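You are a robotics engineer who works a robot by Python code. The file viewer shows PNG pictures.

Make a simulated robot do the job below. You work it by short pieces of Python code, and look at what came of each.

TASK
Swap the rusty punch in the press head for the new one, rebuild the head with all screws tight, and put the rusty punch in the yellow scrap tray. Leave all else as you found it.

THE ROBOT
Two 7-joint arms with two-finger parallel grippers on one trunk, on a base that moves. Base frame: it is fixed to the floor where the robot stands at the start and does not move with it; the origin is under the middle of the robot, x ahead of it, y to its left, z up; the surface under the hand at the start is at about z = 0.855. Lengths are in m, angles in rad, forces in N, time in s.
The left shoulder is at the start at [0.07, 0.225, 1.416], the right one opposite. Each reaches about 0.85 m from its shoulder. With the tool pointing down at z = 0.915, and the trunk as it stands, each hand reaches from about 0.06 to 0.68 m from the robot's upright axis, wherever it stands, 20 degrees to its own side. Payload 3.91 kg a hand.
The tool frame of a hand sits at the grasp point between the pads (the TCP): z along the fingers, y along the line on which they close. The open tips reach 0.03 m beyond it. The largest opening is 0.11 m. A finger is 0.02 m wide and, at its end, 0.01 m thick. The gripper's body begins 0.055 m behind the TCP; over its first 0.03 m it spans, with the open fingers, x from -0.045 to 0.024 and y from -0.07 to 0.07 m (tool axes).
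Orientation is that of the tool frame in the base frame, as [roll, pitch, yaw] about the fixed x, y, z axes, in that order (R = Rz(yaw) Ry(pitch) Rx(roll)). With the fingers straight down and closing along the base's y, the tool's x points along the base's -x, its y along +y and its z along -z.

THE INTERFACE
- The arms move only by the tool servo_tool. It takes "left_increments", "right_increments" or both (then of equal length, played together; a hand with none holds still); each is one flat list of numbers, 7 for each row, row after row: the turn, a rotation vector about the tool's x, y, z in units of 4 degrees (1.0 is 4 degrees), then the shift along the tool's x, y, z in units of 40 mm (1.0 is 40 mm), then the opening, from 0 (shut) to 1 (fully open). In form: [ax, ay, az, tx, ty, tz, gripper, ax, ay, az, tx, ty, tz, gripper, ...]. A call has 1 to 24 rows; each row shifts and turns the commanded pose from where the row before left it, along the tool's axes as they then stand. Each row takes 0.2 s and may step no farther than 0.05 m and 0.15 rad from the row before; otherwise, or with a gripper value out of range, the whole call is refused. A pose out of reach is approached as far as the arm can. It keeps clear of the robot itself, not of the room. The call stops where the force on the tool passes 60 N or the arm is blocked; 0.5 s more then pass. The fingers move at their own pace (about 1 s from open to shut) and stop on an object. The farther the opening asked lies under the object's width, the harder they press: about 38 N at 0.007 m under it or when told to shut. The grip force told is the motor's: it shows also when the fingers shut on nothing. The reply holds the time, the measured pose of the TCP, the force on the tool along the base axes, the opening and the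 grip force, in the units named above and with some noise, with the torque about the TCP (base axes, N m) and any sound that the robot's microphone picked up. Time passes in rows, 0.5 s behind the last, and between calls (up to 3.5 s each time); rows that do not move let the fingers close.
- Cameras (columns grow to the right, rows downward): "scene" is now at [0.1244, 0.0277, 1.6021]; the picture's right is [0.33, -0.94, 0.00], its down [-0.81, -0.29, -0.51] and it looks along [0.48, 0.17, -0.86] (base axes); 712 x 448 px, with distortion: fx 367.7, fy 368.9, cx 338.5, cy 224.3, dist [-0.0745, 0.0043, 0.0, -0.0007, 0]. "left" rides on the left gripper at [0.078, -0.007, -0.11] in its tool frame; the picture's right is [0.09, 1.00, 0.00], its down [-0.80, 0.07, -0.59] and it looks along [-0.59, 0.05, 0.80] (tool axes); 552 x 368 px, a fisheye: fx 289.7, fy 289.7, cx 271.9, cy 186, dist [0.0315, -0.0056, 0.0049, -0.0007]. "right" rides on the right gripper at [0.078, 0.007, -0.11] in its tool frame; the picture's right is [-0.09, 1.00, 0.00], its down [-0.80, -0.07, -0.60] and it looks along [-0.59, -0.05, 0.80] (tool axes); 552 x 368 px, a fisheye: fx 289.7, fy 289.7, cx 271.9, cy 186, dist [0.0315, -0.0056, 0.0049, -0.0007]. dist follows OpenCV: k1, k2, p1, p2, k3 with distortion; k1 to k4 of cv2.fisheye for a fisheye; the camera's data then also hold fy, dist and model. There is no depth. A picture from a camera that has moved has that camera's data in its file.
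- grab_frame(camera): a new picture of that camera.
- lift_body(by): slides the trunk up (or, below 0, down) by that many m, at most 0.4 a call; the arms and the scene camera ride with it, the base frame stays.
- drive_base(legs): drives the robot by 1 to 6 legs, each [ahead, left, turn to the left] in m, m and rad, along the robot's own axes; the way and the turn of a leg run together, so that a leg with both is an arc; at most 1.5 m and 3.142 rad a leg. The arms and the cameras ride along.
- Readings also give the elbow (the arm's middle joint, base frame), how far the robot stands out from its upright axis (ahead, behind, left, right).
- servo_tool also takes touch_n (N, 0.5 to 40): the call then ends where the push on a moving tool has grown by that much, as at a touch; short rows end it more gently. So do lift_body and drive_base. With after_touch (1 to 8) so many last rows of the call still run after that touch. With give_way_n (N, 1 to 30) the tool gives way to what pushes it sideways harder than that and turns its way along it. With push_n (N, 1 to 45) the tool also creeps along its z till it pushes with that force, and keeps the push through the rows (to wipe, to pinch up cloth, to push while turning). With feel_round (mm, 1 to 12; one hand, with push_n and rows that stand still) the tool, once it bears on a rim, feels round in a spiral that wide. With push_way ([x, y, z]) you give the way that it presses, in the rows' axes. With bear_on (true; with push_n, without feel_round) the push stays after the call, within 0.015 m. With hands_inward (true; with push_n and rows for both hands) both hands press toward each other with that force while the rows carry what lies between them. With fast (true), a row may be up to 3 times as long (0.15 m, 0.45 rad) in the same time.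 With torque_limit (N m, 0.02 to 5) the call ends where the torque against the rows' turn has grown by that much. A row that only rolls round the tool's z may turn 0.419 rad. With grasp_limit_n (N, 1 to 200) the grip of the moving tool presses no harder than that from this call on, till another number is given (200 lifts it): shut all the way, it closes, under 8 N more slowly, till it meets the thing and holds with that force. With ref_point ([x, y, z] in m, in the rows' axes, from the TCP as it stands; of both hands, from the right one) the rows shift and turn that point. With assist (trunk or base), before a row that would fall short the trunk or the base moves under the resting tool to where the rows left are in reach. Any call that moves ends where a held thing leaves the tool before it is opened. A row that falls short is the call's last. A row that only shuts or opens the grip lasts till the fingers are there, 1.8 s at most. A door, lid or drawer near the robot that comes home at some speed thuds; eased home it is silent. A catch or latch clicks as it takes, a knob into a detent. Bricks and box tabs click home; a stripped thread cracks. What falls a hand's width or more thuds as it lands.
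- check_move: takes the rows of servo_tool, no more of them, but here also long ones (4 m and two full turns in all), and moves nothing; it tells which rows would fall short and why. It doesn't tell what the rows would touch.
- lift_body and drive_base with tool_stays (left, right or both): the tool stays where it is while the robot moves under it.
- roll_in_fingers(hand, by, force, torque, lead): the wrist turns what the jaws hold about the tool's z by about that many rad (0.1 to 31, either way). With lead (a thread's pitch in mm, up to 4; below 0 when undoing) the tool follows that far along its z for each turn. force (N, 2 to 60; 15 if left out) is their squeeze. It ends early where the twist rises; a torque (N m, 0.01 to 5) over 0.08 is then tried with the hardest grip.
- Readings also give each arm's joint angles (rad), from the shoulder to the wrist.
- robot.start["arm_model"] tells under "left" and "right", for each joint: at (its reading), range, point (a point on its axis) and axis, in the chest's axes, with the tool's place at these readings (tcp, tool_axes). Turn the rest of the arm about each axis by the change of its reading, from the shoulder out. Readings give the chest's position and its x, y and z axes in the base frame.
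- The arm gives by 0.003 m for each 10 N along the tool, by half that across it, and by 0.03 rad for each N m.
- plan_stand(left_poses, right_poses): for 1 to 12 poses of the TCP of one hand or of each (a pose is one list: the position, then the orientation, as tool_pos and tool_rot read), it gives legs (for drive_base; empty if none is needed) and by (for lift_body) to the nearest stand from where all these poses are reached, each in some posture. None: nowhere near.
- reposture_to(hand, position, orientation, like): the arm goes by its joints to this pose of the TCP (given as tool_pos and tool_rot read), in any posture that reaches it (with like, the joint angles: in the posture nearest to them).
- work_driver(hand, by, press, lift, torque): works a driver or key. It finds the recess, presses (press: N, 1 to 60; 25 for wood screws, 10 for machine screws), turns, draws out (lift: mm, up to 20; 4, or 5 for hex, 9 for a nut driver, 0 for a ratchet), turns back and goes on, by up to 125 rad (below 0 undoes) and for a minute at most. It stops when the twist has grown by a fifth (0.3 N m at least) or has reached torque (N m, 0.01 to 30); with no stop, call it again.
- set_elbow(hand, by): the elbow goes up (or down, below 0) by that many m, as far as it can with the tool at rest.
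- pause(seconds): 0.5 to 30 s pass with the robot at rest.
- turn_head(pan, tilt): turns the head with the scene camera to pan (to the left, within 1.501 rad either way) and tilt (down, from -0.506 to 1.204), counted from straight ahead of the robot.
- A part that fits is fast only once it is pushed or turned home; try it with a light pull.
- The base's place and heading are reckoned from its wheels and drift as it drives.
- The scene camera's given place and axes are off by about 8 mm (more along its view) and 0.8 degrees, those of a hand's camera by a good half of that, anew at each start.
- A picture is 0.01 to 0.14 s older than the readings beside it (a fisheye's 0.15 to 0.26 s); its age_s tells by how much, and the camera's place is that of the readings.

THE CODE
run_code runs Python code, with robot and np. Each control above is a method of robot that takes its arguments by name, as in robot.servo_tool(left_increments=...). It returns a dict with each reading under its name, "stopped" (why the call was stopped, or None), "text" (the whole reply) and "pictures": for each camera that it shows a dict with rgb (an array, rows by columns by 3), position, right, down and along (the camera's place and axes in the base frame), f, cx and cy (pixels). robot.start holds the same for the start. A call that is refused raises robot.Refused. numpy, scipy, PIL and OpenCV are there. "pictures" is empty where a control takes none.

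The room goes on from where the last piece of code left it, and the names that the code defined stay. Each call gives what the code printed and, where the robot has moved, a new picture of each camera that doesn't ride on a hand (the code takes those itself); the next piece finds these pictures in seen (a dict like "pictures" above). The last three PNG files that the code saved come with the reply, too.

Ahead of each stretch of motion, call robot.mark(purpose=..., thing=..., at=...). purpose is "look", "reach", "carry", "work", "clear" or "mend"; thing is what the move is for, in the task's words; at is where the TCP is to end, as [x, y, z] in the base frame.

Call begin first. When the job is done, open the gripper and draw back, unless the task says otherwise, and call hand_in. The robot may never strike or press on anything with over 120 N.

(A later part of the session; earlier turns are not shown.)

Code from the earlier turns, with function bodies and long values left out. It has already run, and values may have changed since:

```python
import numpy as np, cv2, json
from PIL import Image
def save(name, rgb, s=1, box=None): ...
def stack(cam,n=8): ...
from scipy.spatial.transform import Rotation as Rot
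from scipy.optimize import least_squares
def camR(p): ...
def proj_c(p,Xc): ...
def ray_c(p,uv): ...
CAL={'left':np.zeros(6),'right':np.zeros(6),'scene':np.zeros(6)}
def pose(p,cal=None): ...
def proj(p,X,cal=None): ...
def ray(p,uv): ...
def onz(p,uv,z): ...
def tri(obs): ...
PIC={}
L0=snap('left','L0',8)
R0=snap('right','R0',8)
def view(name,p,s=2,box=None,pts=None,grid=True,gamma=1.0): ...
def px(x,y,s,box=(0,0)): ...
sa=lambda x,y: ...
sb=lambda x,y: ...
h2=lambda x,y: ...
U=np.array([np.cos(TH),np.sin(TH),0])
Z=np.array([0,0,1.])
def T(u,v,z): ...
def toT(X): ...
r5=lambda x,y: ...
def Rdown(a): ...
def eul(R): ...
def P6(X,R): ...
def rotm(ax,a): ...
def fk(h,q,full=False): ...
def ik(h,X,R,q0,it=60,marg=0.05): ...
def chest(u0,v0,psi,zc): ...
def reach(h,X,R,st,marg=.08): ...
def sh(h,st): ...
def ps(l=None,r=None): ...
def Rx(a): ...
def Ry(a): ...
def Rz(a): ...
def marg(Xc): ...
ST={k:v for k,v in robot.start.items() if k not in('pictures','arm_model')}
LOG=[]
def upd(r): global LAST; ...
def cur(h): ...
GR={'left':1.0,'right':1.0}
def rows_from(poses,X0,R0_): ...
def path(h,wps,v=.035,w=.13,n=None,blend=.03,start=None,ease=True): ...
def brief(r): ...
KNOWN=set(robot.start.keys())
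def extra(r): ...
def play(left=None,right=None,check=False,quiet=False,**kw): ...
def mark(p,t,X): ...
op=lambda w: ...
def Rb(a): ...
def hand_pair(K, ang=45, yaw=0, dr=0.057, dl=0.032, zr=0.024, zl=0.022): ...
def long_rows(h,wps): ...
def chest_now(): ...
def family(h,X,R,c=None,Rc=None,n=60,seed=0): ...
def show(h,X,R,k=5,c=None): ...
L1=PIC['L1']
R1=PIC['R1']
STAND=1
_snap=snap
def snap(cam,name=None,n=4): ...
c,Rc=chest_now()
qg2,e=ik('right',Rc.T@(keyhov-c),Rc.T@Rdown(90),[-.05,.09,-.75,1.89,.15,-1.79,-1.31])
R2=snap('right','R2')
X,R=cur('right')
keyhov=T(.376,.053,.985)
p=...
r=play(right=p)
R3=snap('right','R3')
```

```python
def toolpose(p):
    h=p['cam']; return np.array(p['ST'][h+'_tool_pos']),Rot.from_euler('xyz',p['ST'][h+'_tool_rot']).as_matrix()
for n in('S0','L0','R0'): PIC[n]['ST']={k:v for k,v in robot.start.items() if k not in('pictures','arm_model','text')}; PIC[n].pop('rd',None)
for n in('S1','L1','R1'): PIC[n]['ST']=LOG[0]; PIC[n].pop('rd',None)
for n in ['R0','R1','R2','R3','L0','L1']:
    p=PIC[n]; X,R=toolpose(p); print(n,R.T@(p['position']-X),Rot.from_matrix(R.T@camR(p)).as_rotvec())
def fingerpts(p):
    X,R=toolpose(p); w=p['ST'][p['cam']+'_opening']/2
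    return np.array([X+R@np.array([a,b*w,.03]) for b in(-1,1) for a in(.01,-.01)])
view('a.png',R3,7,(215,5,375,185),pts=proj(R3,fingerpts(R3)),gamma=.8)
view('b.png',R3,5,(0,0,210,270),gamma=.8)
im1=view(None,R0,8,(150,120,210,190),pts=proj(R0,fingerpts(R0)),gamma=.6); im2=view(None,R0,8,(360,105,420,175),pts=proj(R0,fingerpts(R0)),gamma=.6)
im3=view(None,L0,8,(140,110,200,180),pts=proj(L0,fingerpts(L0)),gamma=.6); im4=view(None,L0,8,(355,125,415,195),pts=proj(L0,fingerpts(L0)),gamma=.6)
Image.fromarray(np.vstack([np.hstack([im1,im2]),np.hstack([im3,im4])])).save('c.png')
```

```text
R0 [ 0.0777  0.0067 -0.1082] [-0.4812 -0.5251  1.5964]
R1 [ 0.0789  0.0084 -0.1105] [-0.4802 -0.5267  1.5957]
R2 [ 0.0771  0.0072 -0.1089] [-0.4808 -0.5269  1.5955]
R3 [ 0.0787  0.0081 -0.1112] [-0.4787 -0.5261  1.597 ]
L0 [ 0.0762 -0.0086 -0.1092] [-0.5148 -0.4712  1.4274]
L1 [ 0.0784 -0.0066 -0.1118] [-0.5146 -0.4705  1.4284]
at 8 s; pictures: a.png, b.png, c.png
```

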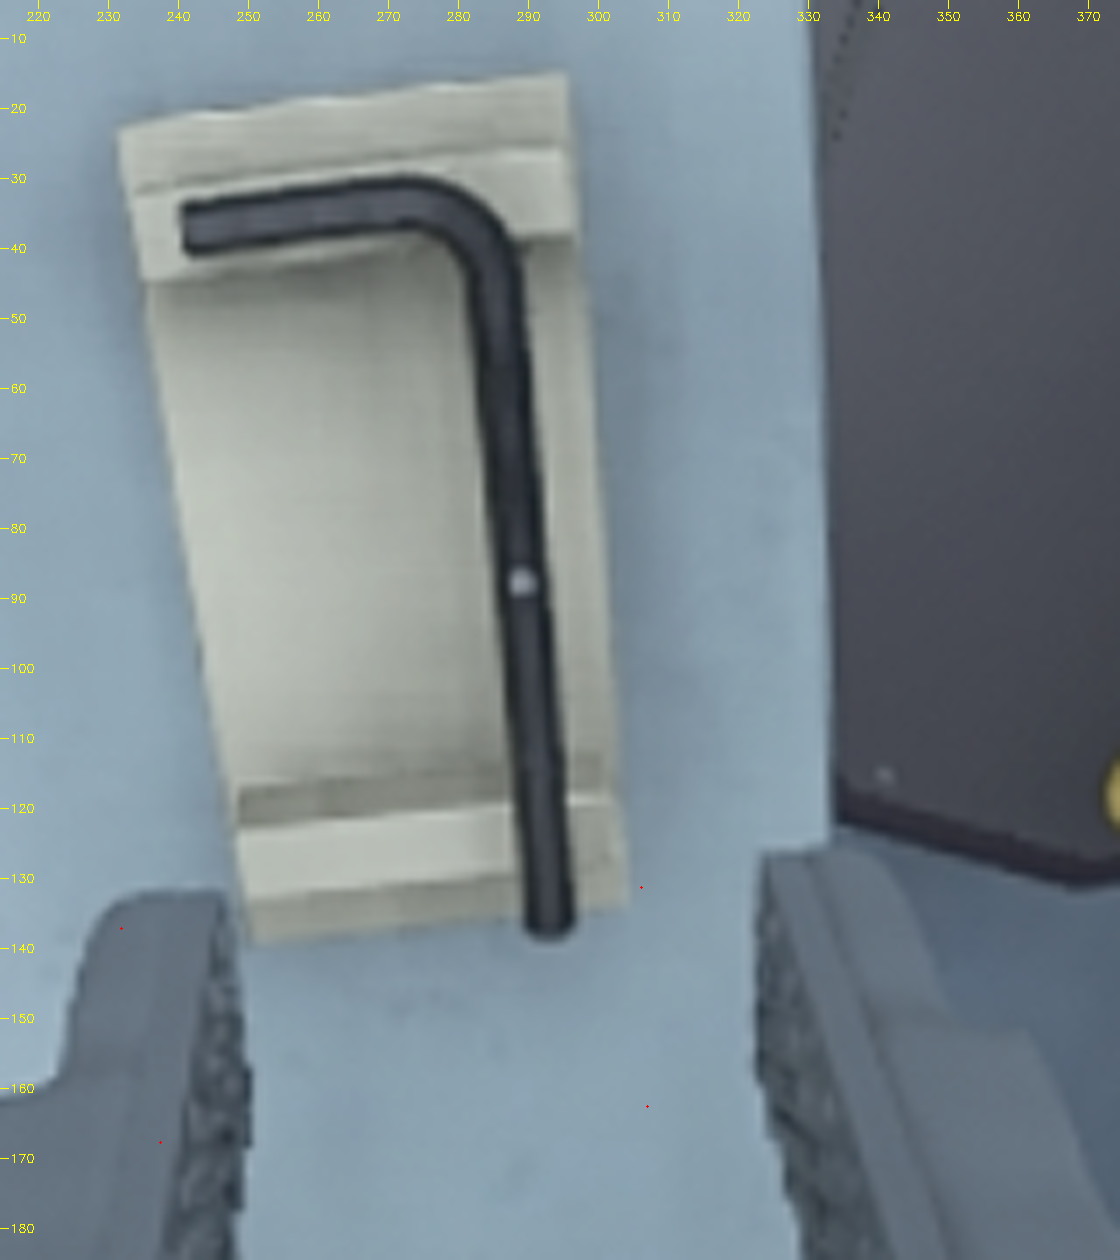

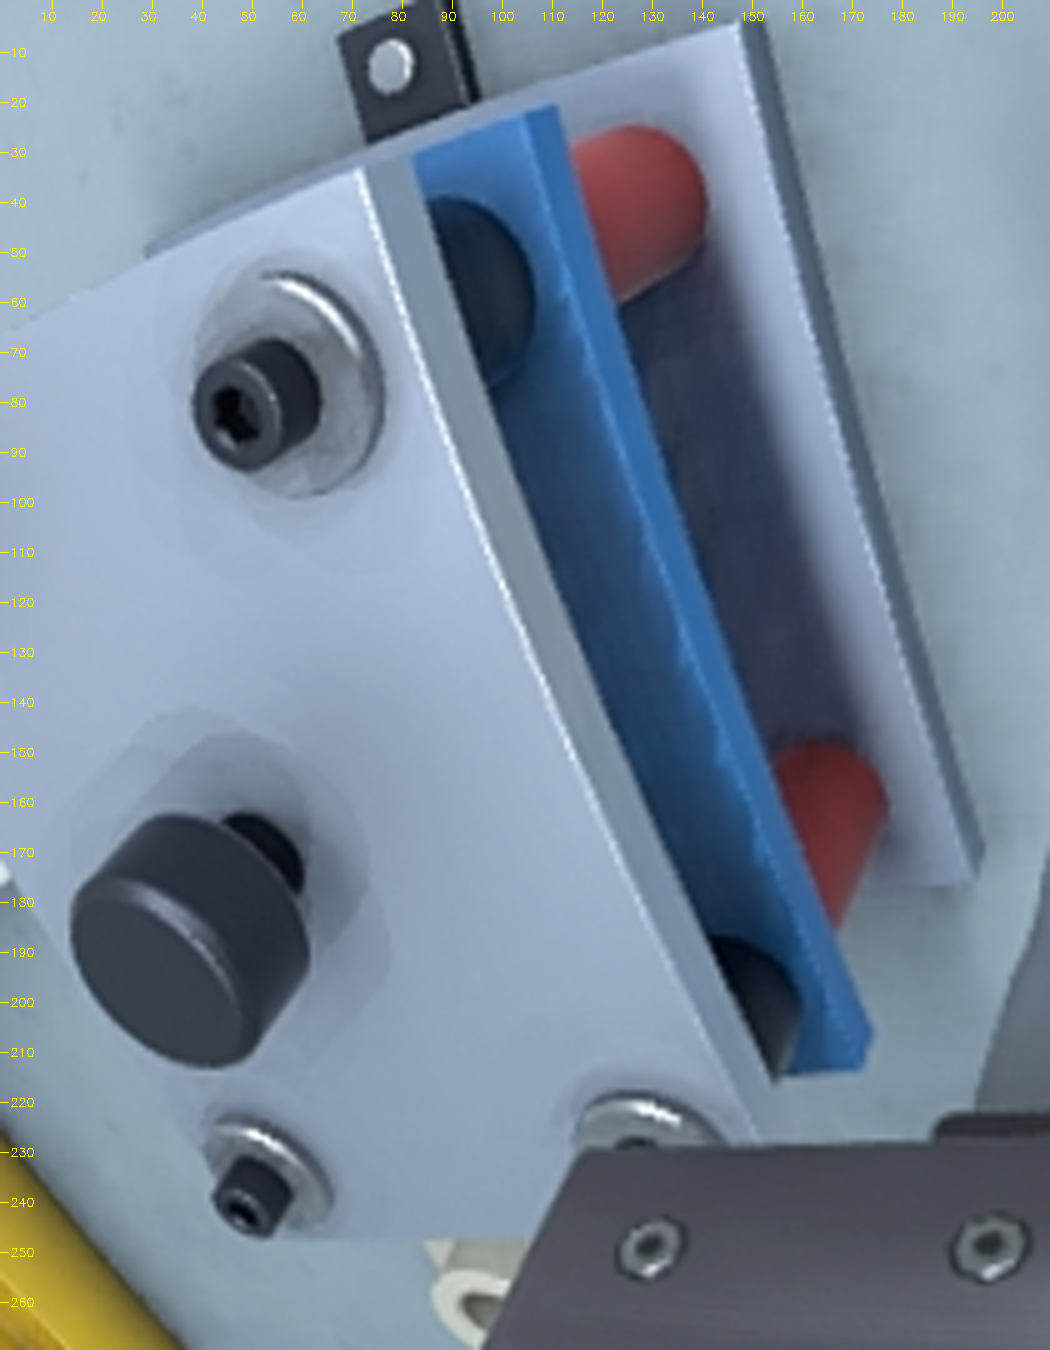

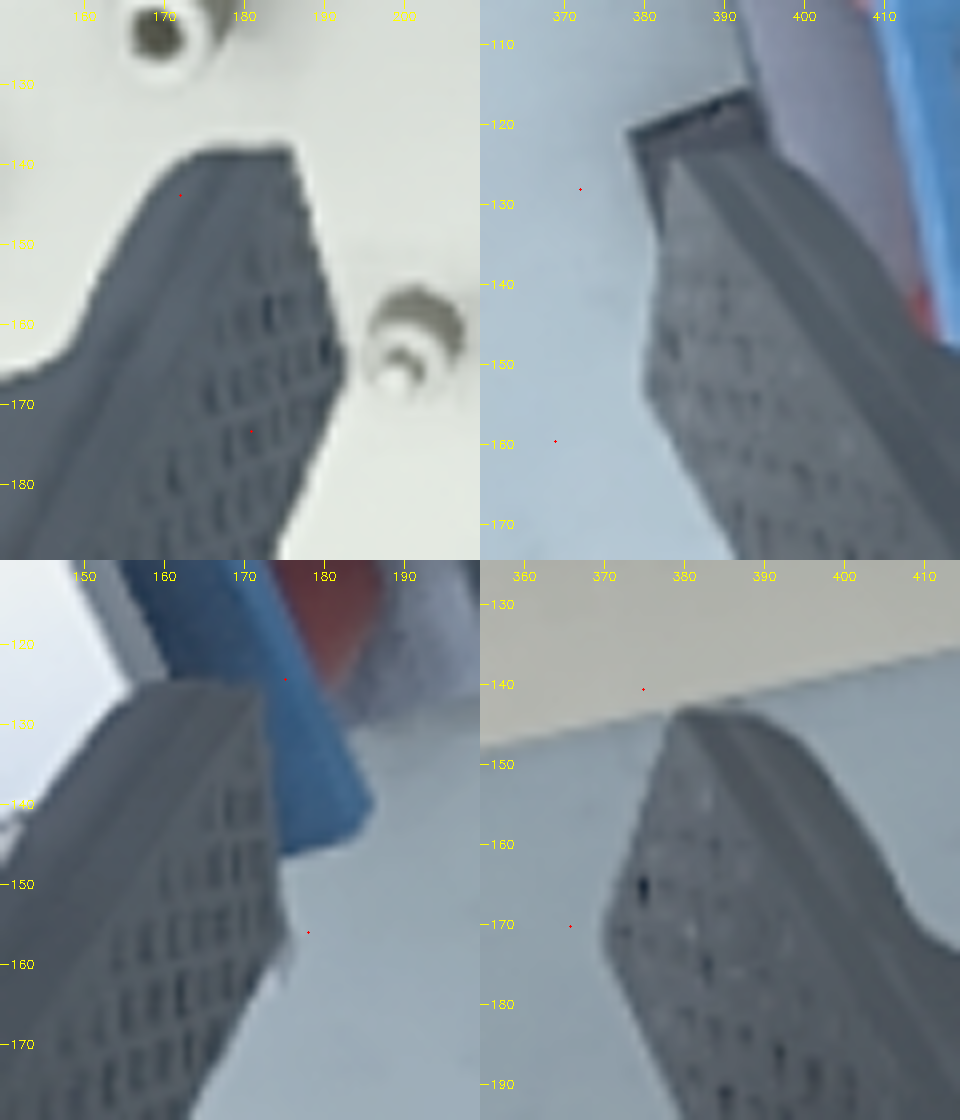

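```python
Lc=snap('left'); print(Lc['position'],L1['position'],L0['position'],R0['position'],R1['position'])
MOUNT={}
for h,ns,t in(('right',['R0','R1','R2','R3'],[.078,.007,-.11]),('left',['L0','L1'],[.078,-.007,-.11])):
    MOUNT[h]=(np.array(t),Rot.from_matrix([toolpose(PIC[n])[1].T@camR(PIC[n]) for n in ns]).mean().as_matrix())
def toolcam(p):
    t,Rm=MOUNT[p['cam']]; R=camR(p)@Rm.T; return np.array(p['position'])-R@t,R
OBS=[]
def add(pic,s,box,sig=.5,**f):
    for k,xy in f.items(): OBS.append((pic,k,px(xy[0],xy[1],s,box),sig))
add('R0',6,(370,0),pNR=(335,700),pNL=(1078,428),bNR=(97,485),bNL=(772,255),sNR=(491,785),sNL=(1046,573),sFL=(1012,955),knob=(845,925),kS=(205,85),kFR=(128,130))
add('L0',6,(0,0),pNL=(703,247),pNR=(45,655),bNL=(965,118),bFL=(1218,752),sNL=(600,440),sNR=(106,733),sFR=(355,1123),knob=(390,885),kL=(283,93),kFL=(322,133),tabL=(1155,420))
add('R1',6,(200,0),pNR=(157,760),pNL=(1203,328),bNR=(192,530),bNL=(1013,178),sNR=(329,836),sNL=(1135,513),sFR=(563,1244),knob=(848,975),kS=(195,108),kFR=(178,165),mRFL=(206,1265))
add('R2',6,(140,70),pNR=(330,110),sNR=(318,432),tabR=(281,25))
add('R2',6,(330,0),kS=(125,135),kL=(694,597),kFR=(18,88),kFL=(452,708),kNL=(743,547))
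add('R2',2.5,(0,0),.7,mRFL=(215,212),mLNR=(1192,485),bNR=(618,92),bNL=(903,445))
add('R3',5,(0,0),pNR=(358,168),bNR=(738,22),bNL=(975,882),sNR=(236,412),sFL=(246,1210),knob=(160,980),tabR=(391,66))
add('R3',7,(215,5),kS=(183,230),kL=(549,935),kFR=(118,131),kFL=(252,944),kNL=(629,905))
add('R0',5,(90,15),s1=(882,300),s2=(624,426),s3=(398,545),s4=(210,654),mRNL=(953,99),mRNR=(81,593),mRFL=(1313,941))
add('R1',2,(0,0),.7,s1=(237,192),s2=(175,239),s3=(124,280),s4=(84,316),mRNL=(254,116),mRNR=(48,296),ring=(964,267),mLFR=(924,298))
add('L0',2,(0,0),.7,ring=(613,279),mLFR=(586,315),mLFL=(980,232))
add('L1',2,(0,0),.7,ring=(302,258),mLFL=(750,181),tabL=(123,147),sFL=(12,296),bNL=(68,67),bFL=(154,240))
add('S0',7,(240,170),.6,sNL=(265,380),sNR=(683,370),sFR=(678,133),sFL=(283,143),knob=(473,226),mRNL=(1086,890),tabR=(793,432),kL=(332,920),kS=(640,808),pNL=(201,453),pNR=(755,441),bNL=(236,620),bNR=(765,610))
add('S0',6,(85,160),.6,mLFL=(289,168),ring=(868,182),mLNR=(852,848),newp=(748,692),mLNL=(79,857))
add('S0',4,(380,230),.6,s1=(118,201),s2=(240,196),mRNR=(545,253))
add('S1',14,(360,303),.6,kL=(167,398),kS=(778,141))
add('S1',2,(0,0),.7,ring=(597,422),mLFR=(618,409),mLFL=(386,414),mLNR=(615,661),newp=(586,609),tabL=(688,514),sNL=(729,503),sFL=(723,429),knob=(789,456),s2=(1049,611),s3=(1107,608),s4=(1167,605),mRNR=(1201,637))
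FING=[('right',.1101,-1,1,(185.8,137.7)),('right',.1101,-1,-1,(192.7,164.5)),('right',.1101,1,1,(383.6,124.2)),('right',.1101,1,-1,(380.2,153.0)),
('left',.1101,-1,1,(171.8,125.3)),('left',.1101,-1,-1,(175.5,155.0)),('left',.1101,1,1,(378.7,142.9)),('left',.1101,1,-1,(370,171.8)),
('right',.0404,-1,1,(246.3,132.2)),('right',.0404,1,1,(323.4,126.6))]
def projtool(h,Xt,cal=None):
    c=CAL[h] if cal is None else cal; t,Rm=MOUNT[h]; o=t+Rm@c[3:]; R=Rm@Rot.from_rotvec(c[:3]).as_matrix()
    return proj_c(R0,(np.atleast_2d(Xt)-o)@R)
def raytool(h,uv):
    c=CAL[h]; t,Rm=MOUNT[h]; return t+Rm@c[3:], ray_c(R0,uv)@(Rm@Rot.from_rotvec(c[:3]).as_matrix()).T
SOFF={0:np.zeros(3),1:np.zeros(3)}; PTS={}; LOOSE={'R2'}
def standmap(X,so):  # reference (stand 1) coords -> coords of that stand
    c0=np.array([.49,.226,0]); return (np.atleast_2d(X)-c0)@rotm([0,0,1],so[2]).T+c0+np.array([so[0],so[1],0])
def BA(verbose=True,REF=1):
    from collections import Counter
    cnt=Counter(o[1] for o in OBS); feats=sorted(k for k in cnt if cnt[k]>1); ob=[o for o in OBS if o[1] in feats]
    pics=sorted({o[0] for o in ob}); stands=sorted({PIC[n]['stand'] for n in pics}-{REF})
    for f in feats:
        if f not in PTS: PTS[f]=tri([(PIC[o[0]],o[2]) for o in ob if o[1]==f])[0]
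    for s in stands: SOFF.setdefault(s,np.zeros(3))
    x0=np.concatenate([CAL[c] for c in('left','right','scene')]+[SOFF[s] for s in stands]+[PIC[n].get('d',np.zeros(6)) for n in pics]+[PTS[f] for f in feats]+[[.0093,.03]])
    grp={n:([feats.index(o[1]) for o in ob if o[0]==n],np.array([o[2] for o in ob if o[0]==n]),np.array([o[3] for o in ob if o[0]==n])) for n in pics}
    def un(x):
        cal=dict(zip(('left','right','scene'),x[:18].reshape(3,6))); i=18
        so=dict(zip(stands,x[i:i+3*len(stands)].reshape(-1,3))); so[REF]=np.zeros(3); i+=3*len(stands)
        d=dict(zip(pics,x[i:i+6*len(pics)].reshape(-1,6))); i+=6*len(pics)
        return cal,so,d,x[i:-2].reshape(-1,3),x[-2:]
    def res(x,det=False):
        cal,so,d,P_,fg=un(x); r=[]; D={}
        for n in pics:
            p=PIC[n]; i,uv,sg=grp[n]; e=proj(p,standmap(P_[i],so[p['stand']]),cal[p['cam']]+d[n])-uv; D[n]=e; r.append((e/sg[:,None]).ravel())
            k=12 if n in LOOSE else 1; r.append(d[n]/(k*np.array([.0007]*3+[.0004]*3)))
        for h,w,sy,sx,uv in FING: r.append((projtool(h,[sx*fg[0],sy*w/2,fg[1]],cal[h])[0]-uv)/.6)
        D['F']=np.array(r[-len(FING):])*.6
        for c in cal: r.append(cal[c]/(np.array([.008]*3+[.005]*3)*(1.7 if c=='scene' else 1)))
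        for s in stands: r.append(so[s]/np.array([.01,.01,.02]))
        r.append((fg-[.0095,.03])/[.001,.0007])
        return D if det else np.concatenate(r)
    o=least_squares(res,x0,loss='soft_l1',f_scale=1.5,x_scale=.001,max_nfev=30)
    cal,so,d,P_,fg=un(o.x); CAL.update(cal); SOFF.update(so); PTS.update(dict(zip(feats,P_)))
    for n in pics: PIC[n]['d']=d[n]
    sd=np.sqrt(np.diag(np.linalg.inv(o.jac.T@o.jac)))
    if verbose:
        D=res(o.x,True)
        for i,c in enumerate(cal): print(c,np.degrees(cal[c][:3]).round(2),(cal[c][3:]*1e3).round(1),'sd',np.degrees(sd[6*i:6*i+3]).round(2),(sd[6*i+3:6*i+6]*1e3).round(1))
        print(so,fg)
        for n in pics: print(n,'rms %.2f'%np.sqrt((D[n]**2).mean()),(d[n]*1e3).round(1),[(feats[j],e.round(1)) for j,e in zip(grp[n][0],D[n]) if np.abs(e).max()>1.2])
        print('fing',D['F'].round(1).tolist())
        for f,s in zip(feats,un(sd)[3]): print(f,toT(PTS[f]),(s*1e3).round(1))
BA()
```

```text
[0.3786 0.5851 1.1805] [0.3771 0.586  1.181 ] [0.3784 0.4011 1.1791] [0.3661 0.0068 1.1818] [0.365  0.1924 1.1835]
left [ 0.3  -0.32 -0.17] [-1.1  0.9  6.8] sd [0.27 0.21 0.11] [0.7 0.9 0.8]
right [-0.42  0.29 -0.38] [-8.2  2.2  0.3] sd [0.19 0.16 0.12] [0.5 0.7 0.8]
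scene [-0.06  0.04  0.34] [-1.4  1.8  3.2] sd [0.32 0.19 0.14] [2.6 4.3 2. ]
{0: array([ 0.0019, -0.0039,  0.001 ]), 1: array([0., 0., 0.])} [0.0092 0.0295]
L0 rms 9.88 [ 0.3 -0.2  0.1  0.  -0.2 -0.3] [('kL', array([  0.5, -46.9])), ('kFL', array([  0. , -22.9]))]
L1 rms 0.64 [-0.1  0.   0.   0.1  0.1  0. ] [('sFL', array([-0.3,  1.8]))]
R0 rms 0.40 [-0.3 -0.1  0.3  0.1  1.  -0.6] [('pNR', array([1.3, 0.2]))]
R1 rms 0.39 [ 0.3  0.1  0.3 -0.1 -0.6 -0. ] []
R2 rms 199.85 [ 27.4  23.6 -34.9 -15.1  -0.3   6.9] [('pNR', array([-0.1, -1.7])), ('sNR', array([ 0.2, -2.4])), ('tabR', array([0.4, 6.1])), ('kL', array([ 1.8, -2.6])), ('kFL', array([-4. ,  0.1])), ('kNL', array([-909.7,  361.8])), ('mRFL', array([5.3, 2.7])), ('mLNR', array([5.9, 1. ])), ('bNL', array([5.2, 0. ]))]
R3 rms 2.73 [-10.1  -3.7   0.4   0.1  -0.7   0.1] [('tabR', array([ 0.6, -2.7])), ('kL', array([-5.9,  0.9])), ('kFL', array([-11.6,   0.1]))]
S0 rms 2.74 [ 0.3  0.5 -0.3  0.1 -0.1 -0. ] [('tabR', array([ 1.8, -4.7])), ('kL', array([ 11.2, -11.9])), ('mLNR', array([ 1.3, -0.2]))]
S1 rms 3.67 [-0.3 -0.4  0.2 -0.1  0.1  0. ] [('kL', array([ 16.5, -11.2]))]
fing [[-0.2, -0.2], [0.1, 0.5], [0.3, 0.3], [0.0, -0.0], [0.7, 0.3], [-0.1, 0.7], [-0.2, -0.1], [-0.2, -0.9], [0.9, -0.4], [-1.1, 0.2]]
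bFL [0.6089 0.1305 0.8591] [1.7 1.3 3.1]
bNL [0.4761 0.1304 0.8616] [0.9 0.7 1.5]
bNR [ 0.4787 -0.0376  0.8597] [1.  0.8 2.1]
kFL [0.413  0.0602 0.9248] [1.9 0.7 1.4]
kFR [ 0.4154 -0.0086  0.8522] [0.8 0.8 2. ]
kL [0.3809 0.0644 0.9227] [1.8 0.9 1.5]
kNL [ 0.4004 -0.1968  1.3728] [10797.4 22608.8 42054.7]
kS [0.4074 0.0016 0.8727] [0.7 0.8 1.9]
knob [0.5431 0.0472 0.984 ] [0.7 0.6 1.1]
mLFL [0.6812 0.5085 0.8552] [1.6 2.  3.4]
mLFR [0.677  0.2244 0.8653] [2.5 1.6 3.9]
mLNR [0.3794 0.2174 0.8627] [1.6 2.5 4.4]
mRFL [ 0.6507 -0.1298  0.8516] [3.7 1.4 4.2]
mRNL [ 0.3848 -0.1319  0.8575] [1.1 1.  2.4]
mRNR [ 0.3897 -0.4013  0.8499] [2.3 3.2 4.2]
newp [0.4153 0.2452 0.9159] [2.7 3.8 9.3]
pNL [0.4834 0.1259 0.9565] [0.6 0.6 1.2]
pNR [ 0.4853 -0.0327  0.9571] [0.8 0.6 1.4]
ring [0.6486 0.2466 0.8828] [1.3 0.8 1.8]
s1 [ 0.4178 -0.1641  0.8686] [1.2 1.1 2.6]
s2 [ 0.4199 -0.2315  0.8645] [1.4 1.4 2.9]
s3 [ 0.4211 -0.3001  0.8613] [1.9 2.2 3.7]
s4 [ 0.4235 -0.3725  0.8554] [2.5 3.3 4.6]
sFL [0.5839 0.1076 0.9678] [0.9 0.9 1.2]
sFR [ 0.5843 -0.011   0.9694] [1.2 0.7 1.5]
sNL [0.5009 0.1062 0.9678] [0.6 0.6 1.1]
sNR [ 0.5024 -0.0131  0.9685] [0.8 0.6 1.2]
tabL [0.5419 0.1432 0.8587] [1.2 1.  2.5]
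tabR [ 0.64   -0.0625  0.7142] [124.2  30.9 189.2]
at 8 s; pictures: none, as the robot has not moved
```

```python
OBS=[(p,{'kL':'kS','kFL':'kFR'}.get(k,k) if p=='L0' else k,uv,s) for p,k,uv,s in OBS]
import inspect
def BA(verbose=True,REF=1,pts=True):
    from collections import Counter
    cnt=Counter(o[1] for o in OBS); feats=sorted(k for k in cnt if cnt[k]>1); ob=[o for o in OBS if o[1] in feats]
    pics=sorted({o[0] for o in ob}); stands=sorted({PIC[n]['stand'] for n in pics}-{REF})
    for f in feats:
        if f not in PTS: PTS[f]=tri([(PIC[o[0]],o[2]) for o in ob if o[1]==f])[0]
    for s in stands: SOFF.setdefault(s,np.zeros(3))
    x0=np.concatenate([CAL[c] for c in('left','right','scene')]+[SOFF[s] for s in stands]+[PIC[n].get('d',np.zeros(6)) for n in pics]+[PTS[f] for f in feats]+[[.0093,.03]])
    grp={n:([feats.index(o[1]) for o in ob if o[0]==n],np.array([o[2] for o in ob if o[0]==n]),np.array([o[3] for o in ob if o[0]==n])) for n in pics}
    flat=[i for i,f in enumerate(feats) if f[:2] in('mL','mR')]; so4=[i for i,f in enumerate(feats) if f in('s1','s2','s3','s4')]; sc4=[i for i,f in enumerate(feats) if f in('sNL','sNR','sFL','sFR')]
    def un(x):
        cal=dict(zip(('left','right','scene'),x[:18].reshape(3,6))); i=18
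        so=dict(zip(stands,x[i:i+3*len(stands)].reshape(-1,3))); so[REF]=np.zeros(3); i+=3*len(stands)
        d=dict(zip(pics,x[i:i+6*len(pics)].reshape(-1,6))); i+=6*len(pics)
        return cal,so,d,x[i:-2].reshape(-1,3),x[-2:]
    def res(x,det=False):
        cal,so,d,P_,fg=un(x); r=[]; D={}
        for n in pics:
            p=PIC[n]; i,uv,sg=grp[n]; e=proj(p,standmap(P_[i],so[p['stand']]),cal[p['cam']]+d[n])-uv; D[n]=e; r.append((e/sg[:,None]).ravel())
            k=8 if n in LOOSE else 1; r.append(d[n]/(k*np.array([.0012]*3+[.0009]*3)))
        for h,w,sy,sx,uv in FING: r.append((projtool(h,[sx*fg[0],sy*w/2,fg[1]],cal[h])[0]-uv)/.6)
        D['F']=np.array(r[-len(FING):])*.6
        for c in cal: r.append(cal[c]/(np.array([.008]*3+[.005]*3)*(1.7 if c=='scene' else 1)))
        for s in stands: r.append(so[s]/np.array([.01,.01,.02]))
        for g in(flat,so4,sc4): r.append((P_[g,2]-P_[g,2].mean())/.0004)
        r.append((fg-[.0095,.03])/[.001,.0007])
        return D if det else np.concatenate(r)
    o=least_squares(res,x0,loss='soft_l1',f_scale=2,x_scale=.001,max_nfev=40)
    cal,so,d,P_,fg=un(o.x); CAL.update(cal); SOFF.update(so); PTS.update(dict(zip(feats,P_)))
    for n in pics: PIC[n]['d']=d[n]
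    sd=np.sqrt(np.diag(np.linalg.inv(o.jac.T@o.jac)))
    if verbose:
        D=res(o.x,True)
        for i,c in enumerate(cal): print(c,np.degrees(cal[c][:3]).round(2),(cal[c][3:]*1e3).round(1),'sd',np.degrees(sd[6*i:6*i+3]).round(2),(sd[6*i+3:6*i+6]*1e3).round(1))
        print(so,fg)
        for n in pics: print(n,'rms %.2f'%np.sqrt((D[n]**2).mean()),(d[n]*1e3).round(1),[(feats[j],e.round(1)) for j,e in zip(grp[n][0],D[n]) if np.abs(e).max()>1.2])
        print('fing',D['F'].round(1).tolist())
        if pts:
            for f,s in zip(feats,un(sd)[3]): print(f,toT(PTS[f]),(s*1e3).round(1))
PTS.clear()
for n in PIC: PIC[n].pop('d',None)
BA()
def pose(p,cal=None):
    c=CAL[p['cam']]+p.get('d',0) if cal is None else cal
    R=camR(p); return np.array(p['position'])+R@c[3:], R@Rot.from_rotvec(c[:3]).as_matrix()
```

```text
left [ 0.47 -0.18 -0.34] [-1.4  1.6  6.5] sd [0.27 0.19 0.13] [0.6 0.9 0.9]
right [ 1.18  1.06 -0.7 ] [-10.5   6.9   1.5] sd [0.26 0.2  0.14] [0.6 0.9 0.9]
scene [-0.07  0.02  0.21] [-1.9  0.5  2.9] sd [0.31 0.2  0.16] [2.8 4.2 2.4]
{0: array([-0.0011, -0.0027, -0.0016]), 1: array([0., 0., 0.])} [0.0091 0.029 ]
L0 rms 0.52 [ 1.3  0.9 -0.5  0.5 -0.4 -0.8] [('pNR', array([0.6, 1.4])), ('mLFR', array([ 0.9, -1.3]))]
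L1 rms 0.83 [-0.3  0.  -0.1  0.1  0.8  0.1] [('sFL', array([-0.7,  2.3]))]
R0 rms 0.84 [-3.1 -2.   0.1 -0.3  4.4  0.1] [('pNR', array([1.2, 0.2])), ('bNR', array([-1.6,  0.7])), ('bNL', array([-2.1,  1.1])), ('sNR', array([2.3, 0.1])), ('knob', array([ 1.9, -0.3]))]
R1 rms 1.01 [-4.1 -3.6 -0.4  0.1  3.8  1. ] [('bNL', array([-1.2,  1.3])), ('knob', array([ 1. , -1.2])), ('mRFL', array([-2.2, -0.3])), ('s1', array([ 2.2, -0.7])), ('s4', array([-1.6,  0.9])), ('mRNR', array([-1.5,  0.6])), ('ring', array([-1.3,  1.9])), ('mLFR', array([-2.4,  1.3]))]
R2 rms 121.95 [ 57.7  78.8 -14.  -36.4   5.7  18.7] [('pNR', array([ 14.9, -12.2])), ('sNR', array([15. , -7.1])), ('tabR', array([-0.8,  3.8])), ('kS', array([10.1, -0.9])), ('kL', array([ 8.7, -1.5])), ('kFR', array([ 8.7, -0.3])), ('kFL', array([  2.1, 105.8])), ('kNL', array([-526. ,  260.7])), ('mRFL', array([-0.7,  4. ])), ('mLNR', array([2.5, 0.9])), ('bNR', array([ 5.7, -0.7])), ('bNL', array([10.5,  2.8]))]
R3 rms 9.02 [-11.1 -45.3   0.2   9.2  -0.2  -2.7] [('pNR', array([-2.6,  0.8])), ('bNR', array([0.3, 3.2])), ('sNR', array([-1.3,  0.7])), ('sFL', array([ 1.2, -0.5])), ('knob', array([-0.5, -1.8])), ('tabR', array([7.9, 0.2])), ('kS', array([-2.3,  1.5])), ('kL', array([-1.2,  1.5])), ('kFR', array([-0.7,  1.3])), ('kFL', array([ 0.5, 39.6])), ('kNL', array([-16.7,  -1. ]))]
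S0 rms 0.53 [-0.3  0.1 -0.4 -0.1  0.1 -0.5] [('tabR', array([ 1.8, -0.4]))]
S1 rms 0.55 [ 0.1 -0.3 -0.3  0.1 -0.3  0.6] [('mRNR', array([-1.4, -0.6]))]
fing [[-0.2, -1.1], [-0.5, 0.0], [0.9, 0.8], [0.5, 0.5], [0.7, 0.0], [-0.3, 0.1], [-0.3, 0.2], [-0.3, -0.8], [1.6, -1.0], [-0.2, 0.2]]
bFL [0.6115 0.1282 0.8562] [2.2 1.6 3.9]
bNL [0.4771 0.129  0.8617] [1.4 0.9 1.8]
bNR [ 0.4819 -0.0395  0.8574] [1.8 1.1 3. ]
kFL [ 0.301  -0.2032  1.3732] [  6.9 191.3 508.7]
kFR [ 0.4165 -0.0106  0.8524] [1.5 1.1 2. ]
kL [0.3761 0.0902 0.8745] [1.5 1.3 3. ]
kNL [ 0.3741 -0.1633  1.3567] [ 381.2 1150.6 2305.7]
kS [ 0.4093 -0.0001  0.8721] [1.5 1.  1.8]
knob [0.5452 0.047  0.986 ] [1.3 0.9 1.4]
mLFL [0.6806 0.5084 0.8562] [1.6 1.9 2.1]
mLFR [0.6824 0.2256 0.8564] [2.1 1.4 2.1]
mLNR [0.3842 0.22   0.8558] [1.7 1.5 2.1]
mRFL [ 0.6458 -0.1267  0.856 ] [2.6 1.5 2.1]
mRNL [ 0.3872 -0.1344  0.8563] [1.7 1.4 2.1]
mRNR [ 0.3932 -0.3973  0.856 ] [2.4 2.7 2.1]
newp [0.4181 0.2456 0.9122] [2.7 3.5 8.5]
pNL [0.4853 0.1249 0.9587] [1.2 0.9 1.5]
pNR [ 0.489  -0.0347  0.9573] [1.4 0.9 1.6]
ring [0.6492 0.2467 0.8838] [1.6 1.  2.1]
s1 [ 0.4222 -0.1674  0.8616] [1.8 1.4 2.7]
s2 [ 0.4239 -0.2345  0.8615] [2.  1.7 2.7]
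s3 [ 0.425  -0.3012  0.8613] [2.2 2.2 2.7]
s4 [ 0.4265 -0.3684  0.8612] [2.5 2.7 2.7]
sFL [0.5855 0.1081 0.9699] [1.4 1.1 1.4]
sFR [ 0.5868 -0.0115  0.9699] [1.5 1.  1.4]
sNL [0.5031 0.1052 0.9698] [1.2 0.9 1.4]
sNR [ 0.5056 -0.014   0.9697] [1.3 0.9 1.4]
tabL [0.5434 0.1422 0.8592] [1.5 1.2 2.7]
tabR [ 0.5785 -0.0574  0.8037] [36.8  9.1 67.4]
at 8 s; pictures: none, as the robot has not moved
```

```python
for n in PIC: PIC[n].pop('d',None)
CAL['right']=np.array([0,0,0,-.007,.003,0.]); 
for k in('kFL','kNL','tabR'): PTS[k]=onz(R3,[o[2] for o in OBS if o[0]=='R3' and o[1]==k][0],.858)
BA()
```

```text
left [ 0.31 -0.15 -0.31] [-1.5  0.6  7.5] sd [0.21 0.17 0.11] [0.6 0.7 0.7]
right [-0.67 -0.04 -0.34] [-7.3  1.3  0.5] sd [0.12 0.13 0.11] [0.4 0.5 0.7]
scene [-0.18 -0.01  0.32] [-0.6  0.3  2.7] sd [0.29 0.18 0.13] [2.6 4.  2. ]
{0: array([ 0.0017, -0.0033, -0.0004]), 1: array([0., 0., 0.])} [0.0092 0.0299]
L0 rms 0.22 [ 0.   0.1  0.2 -0.  -0.2 -0.1] []
L1 rms 0.57 [ 0.1 -0.2 -0.1 -0.1 -0.  -0.2] [('sFL', array([-0.4,  1.5]))]
R0 rms 0.25 [ 0.1  0.4  0.5  0.3  0.6 -1. ] []
R1 rms 0.37 [ 0.  -0.4 -0.2 -0.3 -0.7  0.1] []
R2 rms 0.52 [  6.1  49.  -40.3 -20.   -6.1   6.1] [('bNR', array([-1.3, -0.6])), ('bNL', array([ 1.6, -1.2]))]
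R3 rms 0.23 [-0.3 -0.6 -0.1 -0.7 -0.3  0.4] []
S0 rms 0.18 [ 0.3  0.4 -0.2  0.3 -0.2 -0. ] []
S1 rms 0.29 [-0.3 -0.4  0.2 -0.3  0.2  0.1] []
fing [[-0.2, -0.1], [0.3, 0.5], [0.3, 0.1], [0.1, -0.2], [0.5, -0.0], [-0.4, 0.4], [0.0, 0.2], [-0.1, -0.6], [0.7, -0.4], [-1.3, 0.2]]
bFL [0.6094 0.1305 0.8587] [1.6 1.3 3. ]
bNL [0.4769 0.1293 0.86  ] [0.7 0.7 1.3]
bNR [ 0.4788 -0.0387  0.8595] [1.  0.8 2. ]
kFL [0.4126 0.0909 0.8658] [ 1.2  5.5 10.1]
kFR [ 0.4159 -0.0098  0.8508] [0.7 0.7 1.6]
kL [0.3749 0.0918 0.869 ] [0.8 1.  2. ]
kNL [0.3631 0.0983 0.8512] [ 3.4  5.3 11.2]
kS [0.408  0.0004 0.8701] [0.7 0.7 1.5]
knob [0.5439 0.0464 0.9826] [0.8 0.7 1.1]
mLFL [0.6794 0.5078 0.8565] [1.3 1.7 1.6]
mLFR [0.6826 0.2246 0.8565] [1.3 1.2 1.6]
mLNR [0.3801 0.2202 0.8565] [1.1 1.3 1.6]
mRFL [ 0.6474 -0.1296  0.8565] [1.6 1.1 1.6]
mRNL [ 0.385  -0.1332  0.8566] [1.  1.  1.6]
mRNR [ 0.3883 -0.3975  0.8565] [1.5 2.1 1.6]
newp [0.4129 0.2434 0.9209] [2.3 3.1 7.6]
pNL [0.4839 0.1249 0.9553] [0.7 0.7 1.1]
pNR [ 0.4858 -0.0341  0.9554] [0.8 0.7 1.2]
ring [0.6497 0.2461 0.8805] [1.1 0.9 1.7]
s1 [ 0.418  -0.1655  0.8674] [1.1 1.1 2.1]
s2 [ 0.4191 -0.2315  0.8673] [1.3 1.4 2.1]
s3 [ 0.4197 -0.2977  0.8672] [1.4 1.8 2.1]
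s4 [ 0.4206 -0.3646  0.8672] [1.6 2.2 2.1]
sFL [0.5845 0.1067 0.9665] [0.9 0.9 1.1]
sFR [ 0.5862 -0.0129  0.9668] [1.  0.8 1.1]
sNL [0.5015 0.1054 0.9667] [0.7 0.7 1.1]
sNR [ 0.5032 -0.0142  0.9667] [0.8 0.7 1.1]
tabL [0.5425 0.1426 0.8576] [1.1 1.1 2.4]
tabR [ 0.5387 -0.0497  0.8668] [ 7.7  2.  12. ]
at 8 s; pictures: none, as the robot has not moved
```

```python
q=lambda x,y:px(x,y,7,(215,5))
for nm,xy,z in [('long a',(497,320),.8685),('long b',(521,580),.8685),('long c',(543,850),.8685),('longtip',(549,935),.8695),('short a',(220,225),.8685),('short b',(380,206),.8685),('stip',(183,230),.8695),
   ('railL top in',(238,829),.8655),('railL top in2',(610,793),.8655),('railL top out',(246,900),.8655),('railL base',(238,790),.8545),('railR in',(142,281),.8655),('railR out',(134,194),.8655),('railR near',(572,233),.8655)]:
    print(nm,toT(onz(R3,q(*xy),z)))
print(toT(toolcam(R3)[0]),np.degrees(toT(Rot.from_matrix(toolcam(R3)[1]@Rdown(90).T).as_rotvec())))
print(toT(cur('right')[0]))
print(tri([(R3,q(238,829)),(R2,px(398,623,6,(330,0)))]),toT(tri([(R3,q(183,230)),(R1,px(195,108,6,(200,0))),(R0,px(205,85,6,(370,0))),(L0,px(283,93,6))])[0]))
view('a.png',L0,16,(30,0,95,30)); view('b.png',R0,16,(380,0,445,30)); view('c.png',R1,16,(210,0,275,32))
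```

```text
long a [0.3756 0.0142 0.8685]
long b [0.3752 0.045  0.8685]
long c [0.3749 0.0802 0.8685]
longtip [0.3749 0.0917 0.8695]
short a [0.4042 0.0005 0.8685]
short b [0.387  0.0003 0.8685]
stip [0.4081 0.0004 0.8695]
railL top in [0.4122 0.0749 0.8655]
railL top in2 [0.3661 0.0746 0.8655]
railL top out [0.4126 0.0849 0.8655]
railL base [0.4128 0.0745 0.8545]
railR in [0.4138 0.0061 0.8655]
railR out [ 0.4133 -0.0038  0.8655]
railR near [0.3665 0.0056 0.8655]
[0.3824 0.0473 0.9856] [ 0.9718  0.9131 -0.7429]
[0.3834 0.0481 0.9845]
(array([0.3612, 0.217 , 0.8545]), [array([-0. ,  0.3]), array([-0.1, -0.4])]) [ 0.4085 -0.0011  0.8704]
at 8 s; pictures: a.png, b.png, c.png
```

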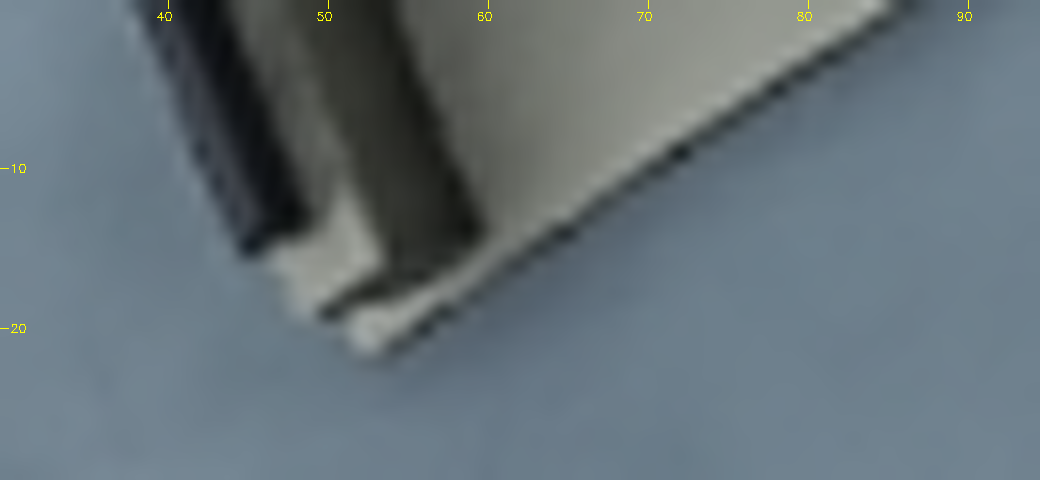

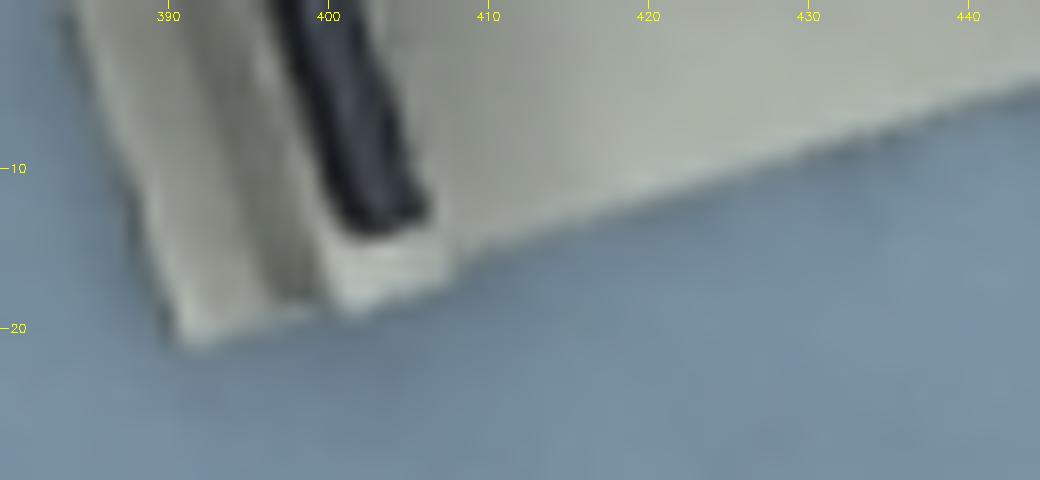

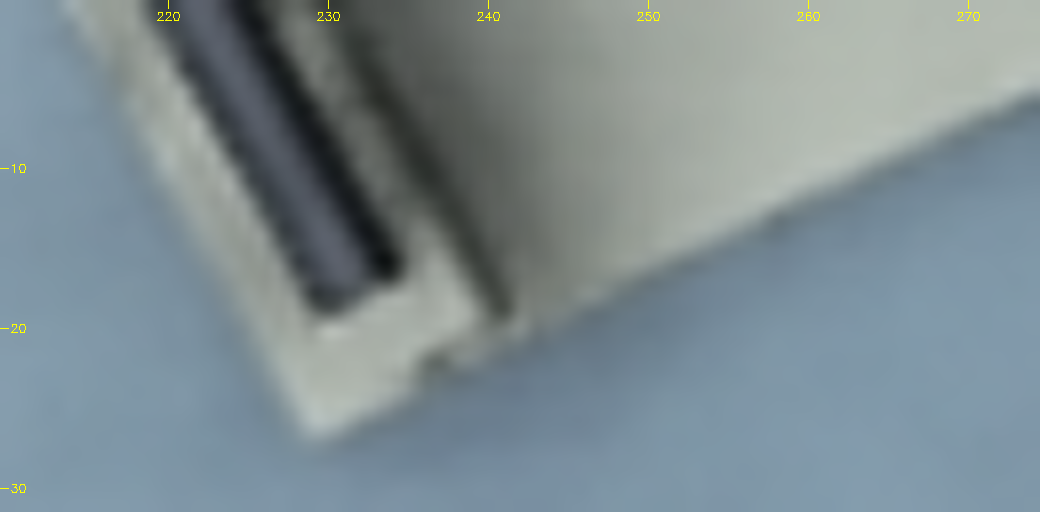

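```python
CMD={}; NC={}
def meas(h): return np.array(ST[h+'_tool_pos'],float), Rot.from_euler('xyz',ST[h+'_tool_rot']).as_matrix()
def fuse(h,X,R,cap=8):
    X0,R0_=CMD[h]; NC[h]=min(NC[h]+1,cap); a=1/NC[h]
    CMD[h]=(X0+a*(X-X0),Rot.from_rotvec(a*Rot.from_matrix(R@R0_.T).as_rotvec()).as_matrix()@R0_)
def reset(h): CMD[h]=meas(h); NC[h]=1
def cur(h): return CMD[h][0].copy(),CMD[h][1].copy()
for h in('left','right'): reset(h)
fuse('right',*toolcam(R3)); fuse('left',*toolcam(Lc))
def brief(r):
    o=[]
    for h in('left','right'):
        X,R=meas(h); Xc,Rc=CMD[h]; zt=toT(R[:,2]); xt=toT(R[:,0]); yaw=np.degrees(np.arctan2(-xt[1],-xt[0]))
        o.append('%s T%s err%s/%s yaw %.1f z%s F%s M%s op %.4f gf %.0f'%(h[0],toT(X).round(4),(toT(X-Xc)*1e3).round(1),np.degrees(toT(Rot.from_matrix(R@Rc.T).as_rotvec())).round(1),yaw,zt.round(3),toT(ST[h+'_force']).round(1),toT(ST[h+'_wrist_torque']).round(2),ST[h+'_opening'],ST[h+'_gripper_force']))
    return 't=%.1f stopped=%s\n '%(ST['time_s'],r.get('stopped'))+'\n '.join(o)
KNOWN.add('stops so far')
def play(left=None,right=None,check=False,quiet=False,free=True,**kw):
    pl={h:p for h,p in(('left',left),('right',right)) if p}
    n=max(len(p) for p in pl.values())
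    for h in pl: pl[h]=list(pl[h])+[pl[h][-1]]*(n-len(pl[h]))
    rows={h:rows_from(pl[h],*cur(h)) for h in pl}
    if check:
        k=int(np.ceil(n/24))
        a={h+'_increments':rows_from(pl[h][::-1][::k][::-1],*cur(h)) for h in pl}
        r=robot.check_move(**a); print('check',n,'rows:',r['text']); return r['text'].strip()=='every row is in reach'
    nch=int(np.ceil(n/24)); sz=int(np.ceil(n/nch))
    for i in range(0,n,sz):
        r=upd(robot.servo_tool(**{h+'_increments':rows[h][7*i:7*(i+sz)] for h in pl},**kw))
        for h in pl: e=pl[h][min(i+sz,n)-1]; GR[h]=e[2]; CMD[h]=(np.array(e[0]),np.array(e[1]))
        if r['stopped']: break
    if not quiet: print(brief(r),extra(r))
    for h in pl:
        if r['stopped'] or 'push_n' in kw or 'give_way_n' in kw: reset(h)
        elif free: fuse(h,*meas(h))
    return r
def grip(h,w,n=1,**kw):
    X,R=cur(h); return play(**{h:[(X,R,op(w))]*n},free=False,**kw)
KEYP=T(.3751,.059,.892); KEYR=Rdown(90.7)
mark('reach','hex key',KEYP)
p=path('right',[(KEYP+.04*Z,KEYR,op(.028)),(KEYP,)],v=.022)
r=play(right=p)
R4=snap('right','R4'); view('r.png',R4,5,(170,0,400,240),gamma=.8)
```

```text
t=10.1 stopped=None
 l T[0.6307 0.3997 1.0702] err[-0.2 -0.2  0. ]/[-0.  -0.1 -0.1] yaw -20.1 z[-0.001 -0.002 -1.   ] F[-0.8  0.3 -0.5] M[-0.01  0.    0.  ] op 0.1101 gf 0
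 r T[0.3745 0.06   0.8894] err[-0.6  1.  -2.6]/[-0.1  0.  -0.3] yaw 90.4 z[-0.001 -0.002 -1.   ] F[-0.3  0.4 -0.1] M[ 0.02 -0.04  0.03] op 0.0285 gf 0 {"right joints allow a turn about the tool's z of": [3.491, -4.363]}
at 10 s; pictures: scene, r.png
```

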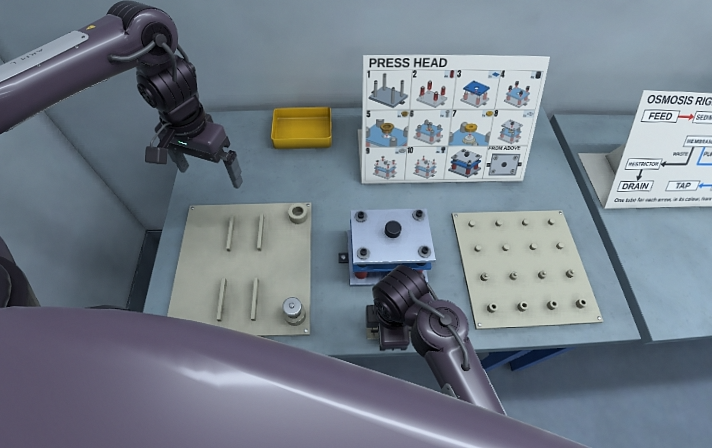

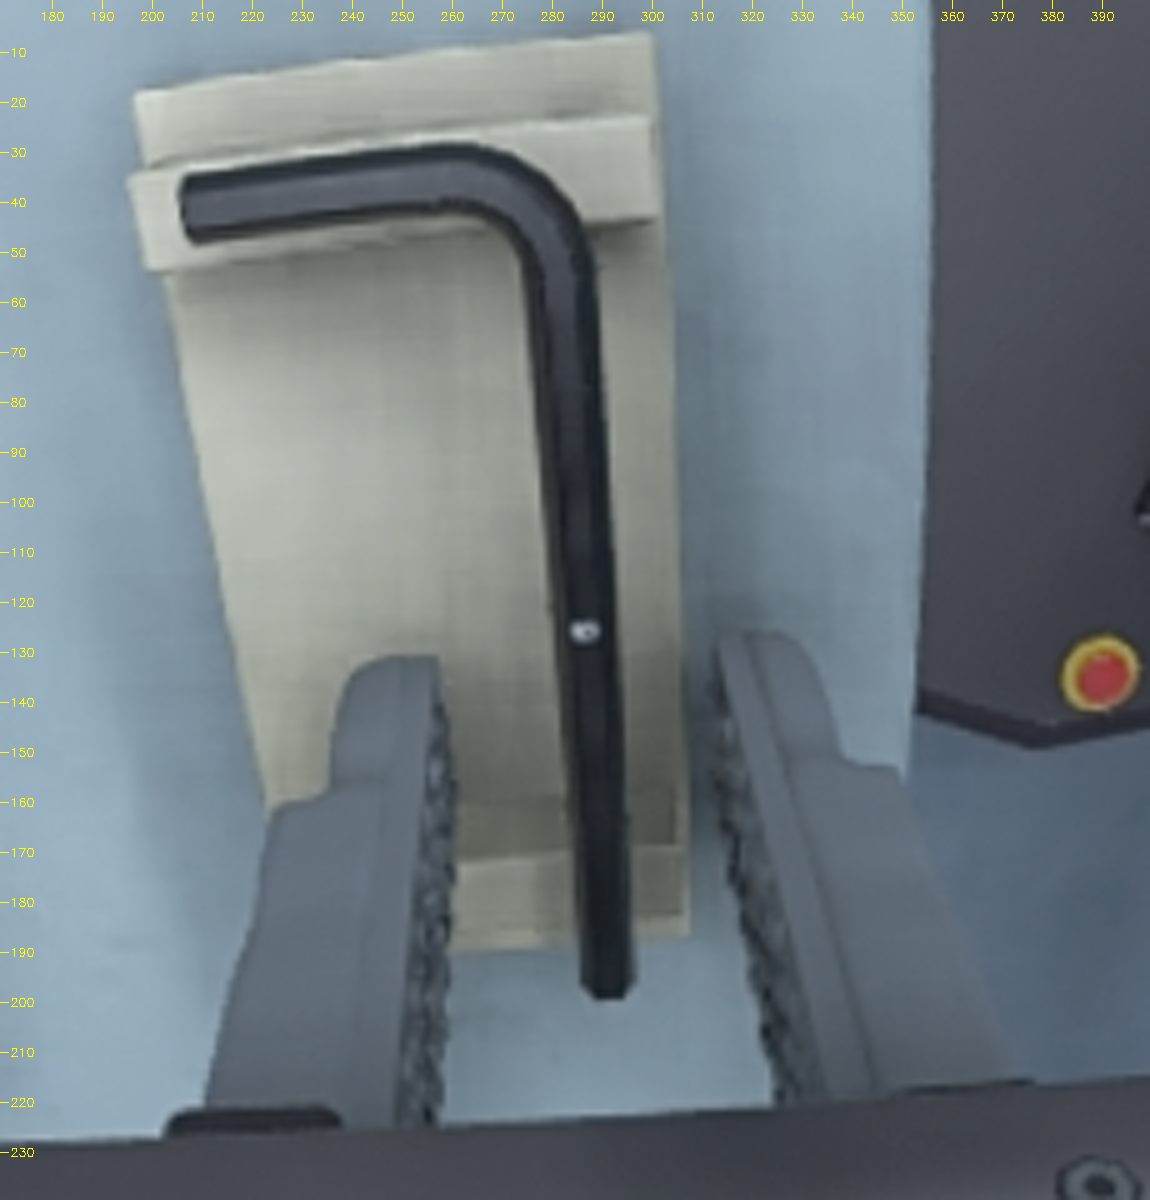

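```python
add('R4',5,(170,0),kS=(181,210),kL=(608,998),kFR=(135,92),kNL=(689,934),kNR=(652,33),rl1=(682,845),rl2=(684,913),rr1=(129,177),rr2=(146,271),rr3=(648,114),rr4=(654,220))
add('R3',7,(215,5),kNR=(567,73),rl1=(610,793),rr1=(134,194),rr2=(142,281),rr3=(562,148),rr4=(572,233))
FING+=[('right',.0285,-1,1,px(438,657,5,(170,0))),('right',.0285,1,1,px(718,633,5,(170,0)))]
BA(pts=False)
for k in PTS:
    if k[0] in 'kr': print(k,toT(PTS[k]))
def tooltrue(p):
    h=p['cam']; o,R=pose(p); c=CAL[h]; t,Rm=MOUNT[h]; Rt=R@(Rm@Rot.from_rotvec(c[:3]).as_matrix()).T
    return o-Rt@(t+Rm@c[3:]),Rt
print(toT(toolcam(R4)[0]),toT(tooltrue(R4)[0]))
X,R=tooltrue(R4); print(R.T@(PTS['kS']-X),R.T@(PTS['kL']-X))
```

```text
left [ 0.3  -0.15 -0.29] [-1.5  0.5  7.5] sd [0.2  0.17 0.11] [0.6 0.7 0.7]
right [-0.69 -0.03 -0.31] [-7.3  1.2  0.6] sd [0.12 0.12 0.1 ] [0.4 0.5 0.7]
scene [-0.17 -0.01  0.34] [-0.8  0.5  3.1] sd [0.29 0.18 0.13] [2.6 4.  2. ]
{0: array([ 0.002 , -0.0036, -0.0003]), 1: array([0., 0., 0.])} [0.0092 0.0299]
L0 rms 0.21 [ 0.   0.1  0.2 -0.1 -0.1 -0. ] []
L1 rms 0.57 [ 0.2 -0.2 -0.1 -0.  -0.  -0.2] [('sFL', array([-0.4,  1.5]))]
R0 rms 0.25 [ 0.2  0.5  0.4  0.4  0.5 -1. ] []
R1 rms 0.37 [ 0.2 -0.4 -0.1 -0.  -1.  -0.1] []
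R2 rms 0.55 [  6.3  47.8 -40.2 -19.4  -5.8   6.2] [('bNR', array([-1.2, -0.6])), ('bNL', array([ 1.7, -1.2]))]
R3 rms 0.26 [-0.5 -0.6 -0.  -0.6 -0.   0.6] []
R4 rms 0.19 [ 0.2 -0.  -0.  -0.3 -0.7 -0.5] []
S0 rms 0.18 [ 0.3  0.4 -0.2  0.3 -0.2 -0. ] []
S1 rms 0.29 [-0.3 -0.4  0.3 -0.3  0.2  0. ] []
fing [[-0.2, -0.1], [0.3, 0.6], [0.5, -0.0], [0.2, -0.2], [0.5, -0.0], [-0.4, 0.5], [0.0, 0.1], [-0.1, -0.6], [0.8, -0.5], [-1.2, 0.0], [0.9, -0.2], [-2.0, 1.0]]
kFL [0.4127 0.092  0.8647]
kFR [ 0.4157 -0.0094  0.8506]
kL [0.3749 0.092  0.8697]
kNL [0.3629 0.1012 0.8467]
kS [0.408  0.0008 0.8702]
knob [0.5437 0.0468 0.9827]
ring [0.6495 0.2463 0.8806]
kNR [ 0.3644 -0.01    0.8449]
rl1 [0.3654 0.0772 0.861 ]
rr1 [ 0.4133 -0.0026  0.8657]
rr2 [0.4142 0.0072 0.8622]
rr3 [ 0.3668 -0.0034  0.8647]
rr4 [0.3542 0.0324 0.7066]
[0.376  0.0623 0.889 ] [0.3762 0.0614 0.889 ]
[ 0.0608 -0.0313  0.0189] [-0.0307  0.0011  0.0193]
at 10 s; pictures: none, as the robot has not moved
```

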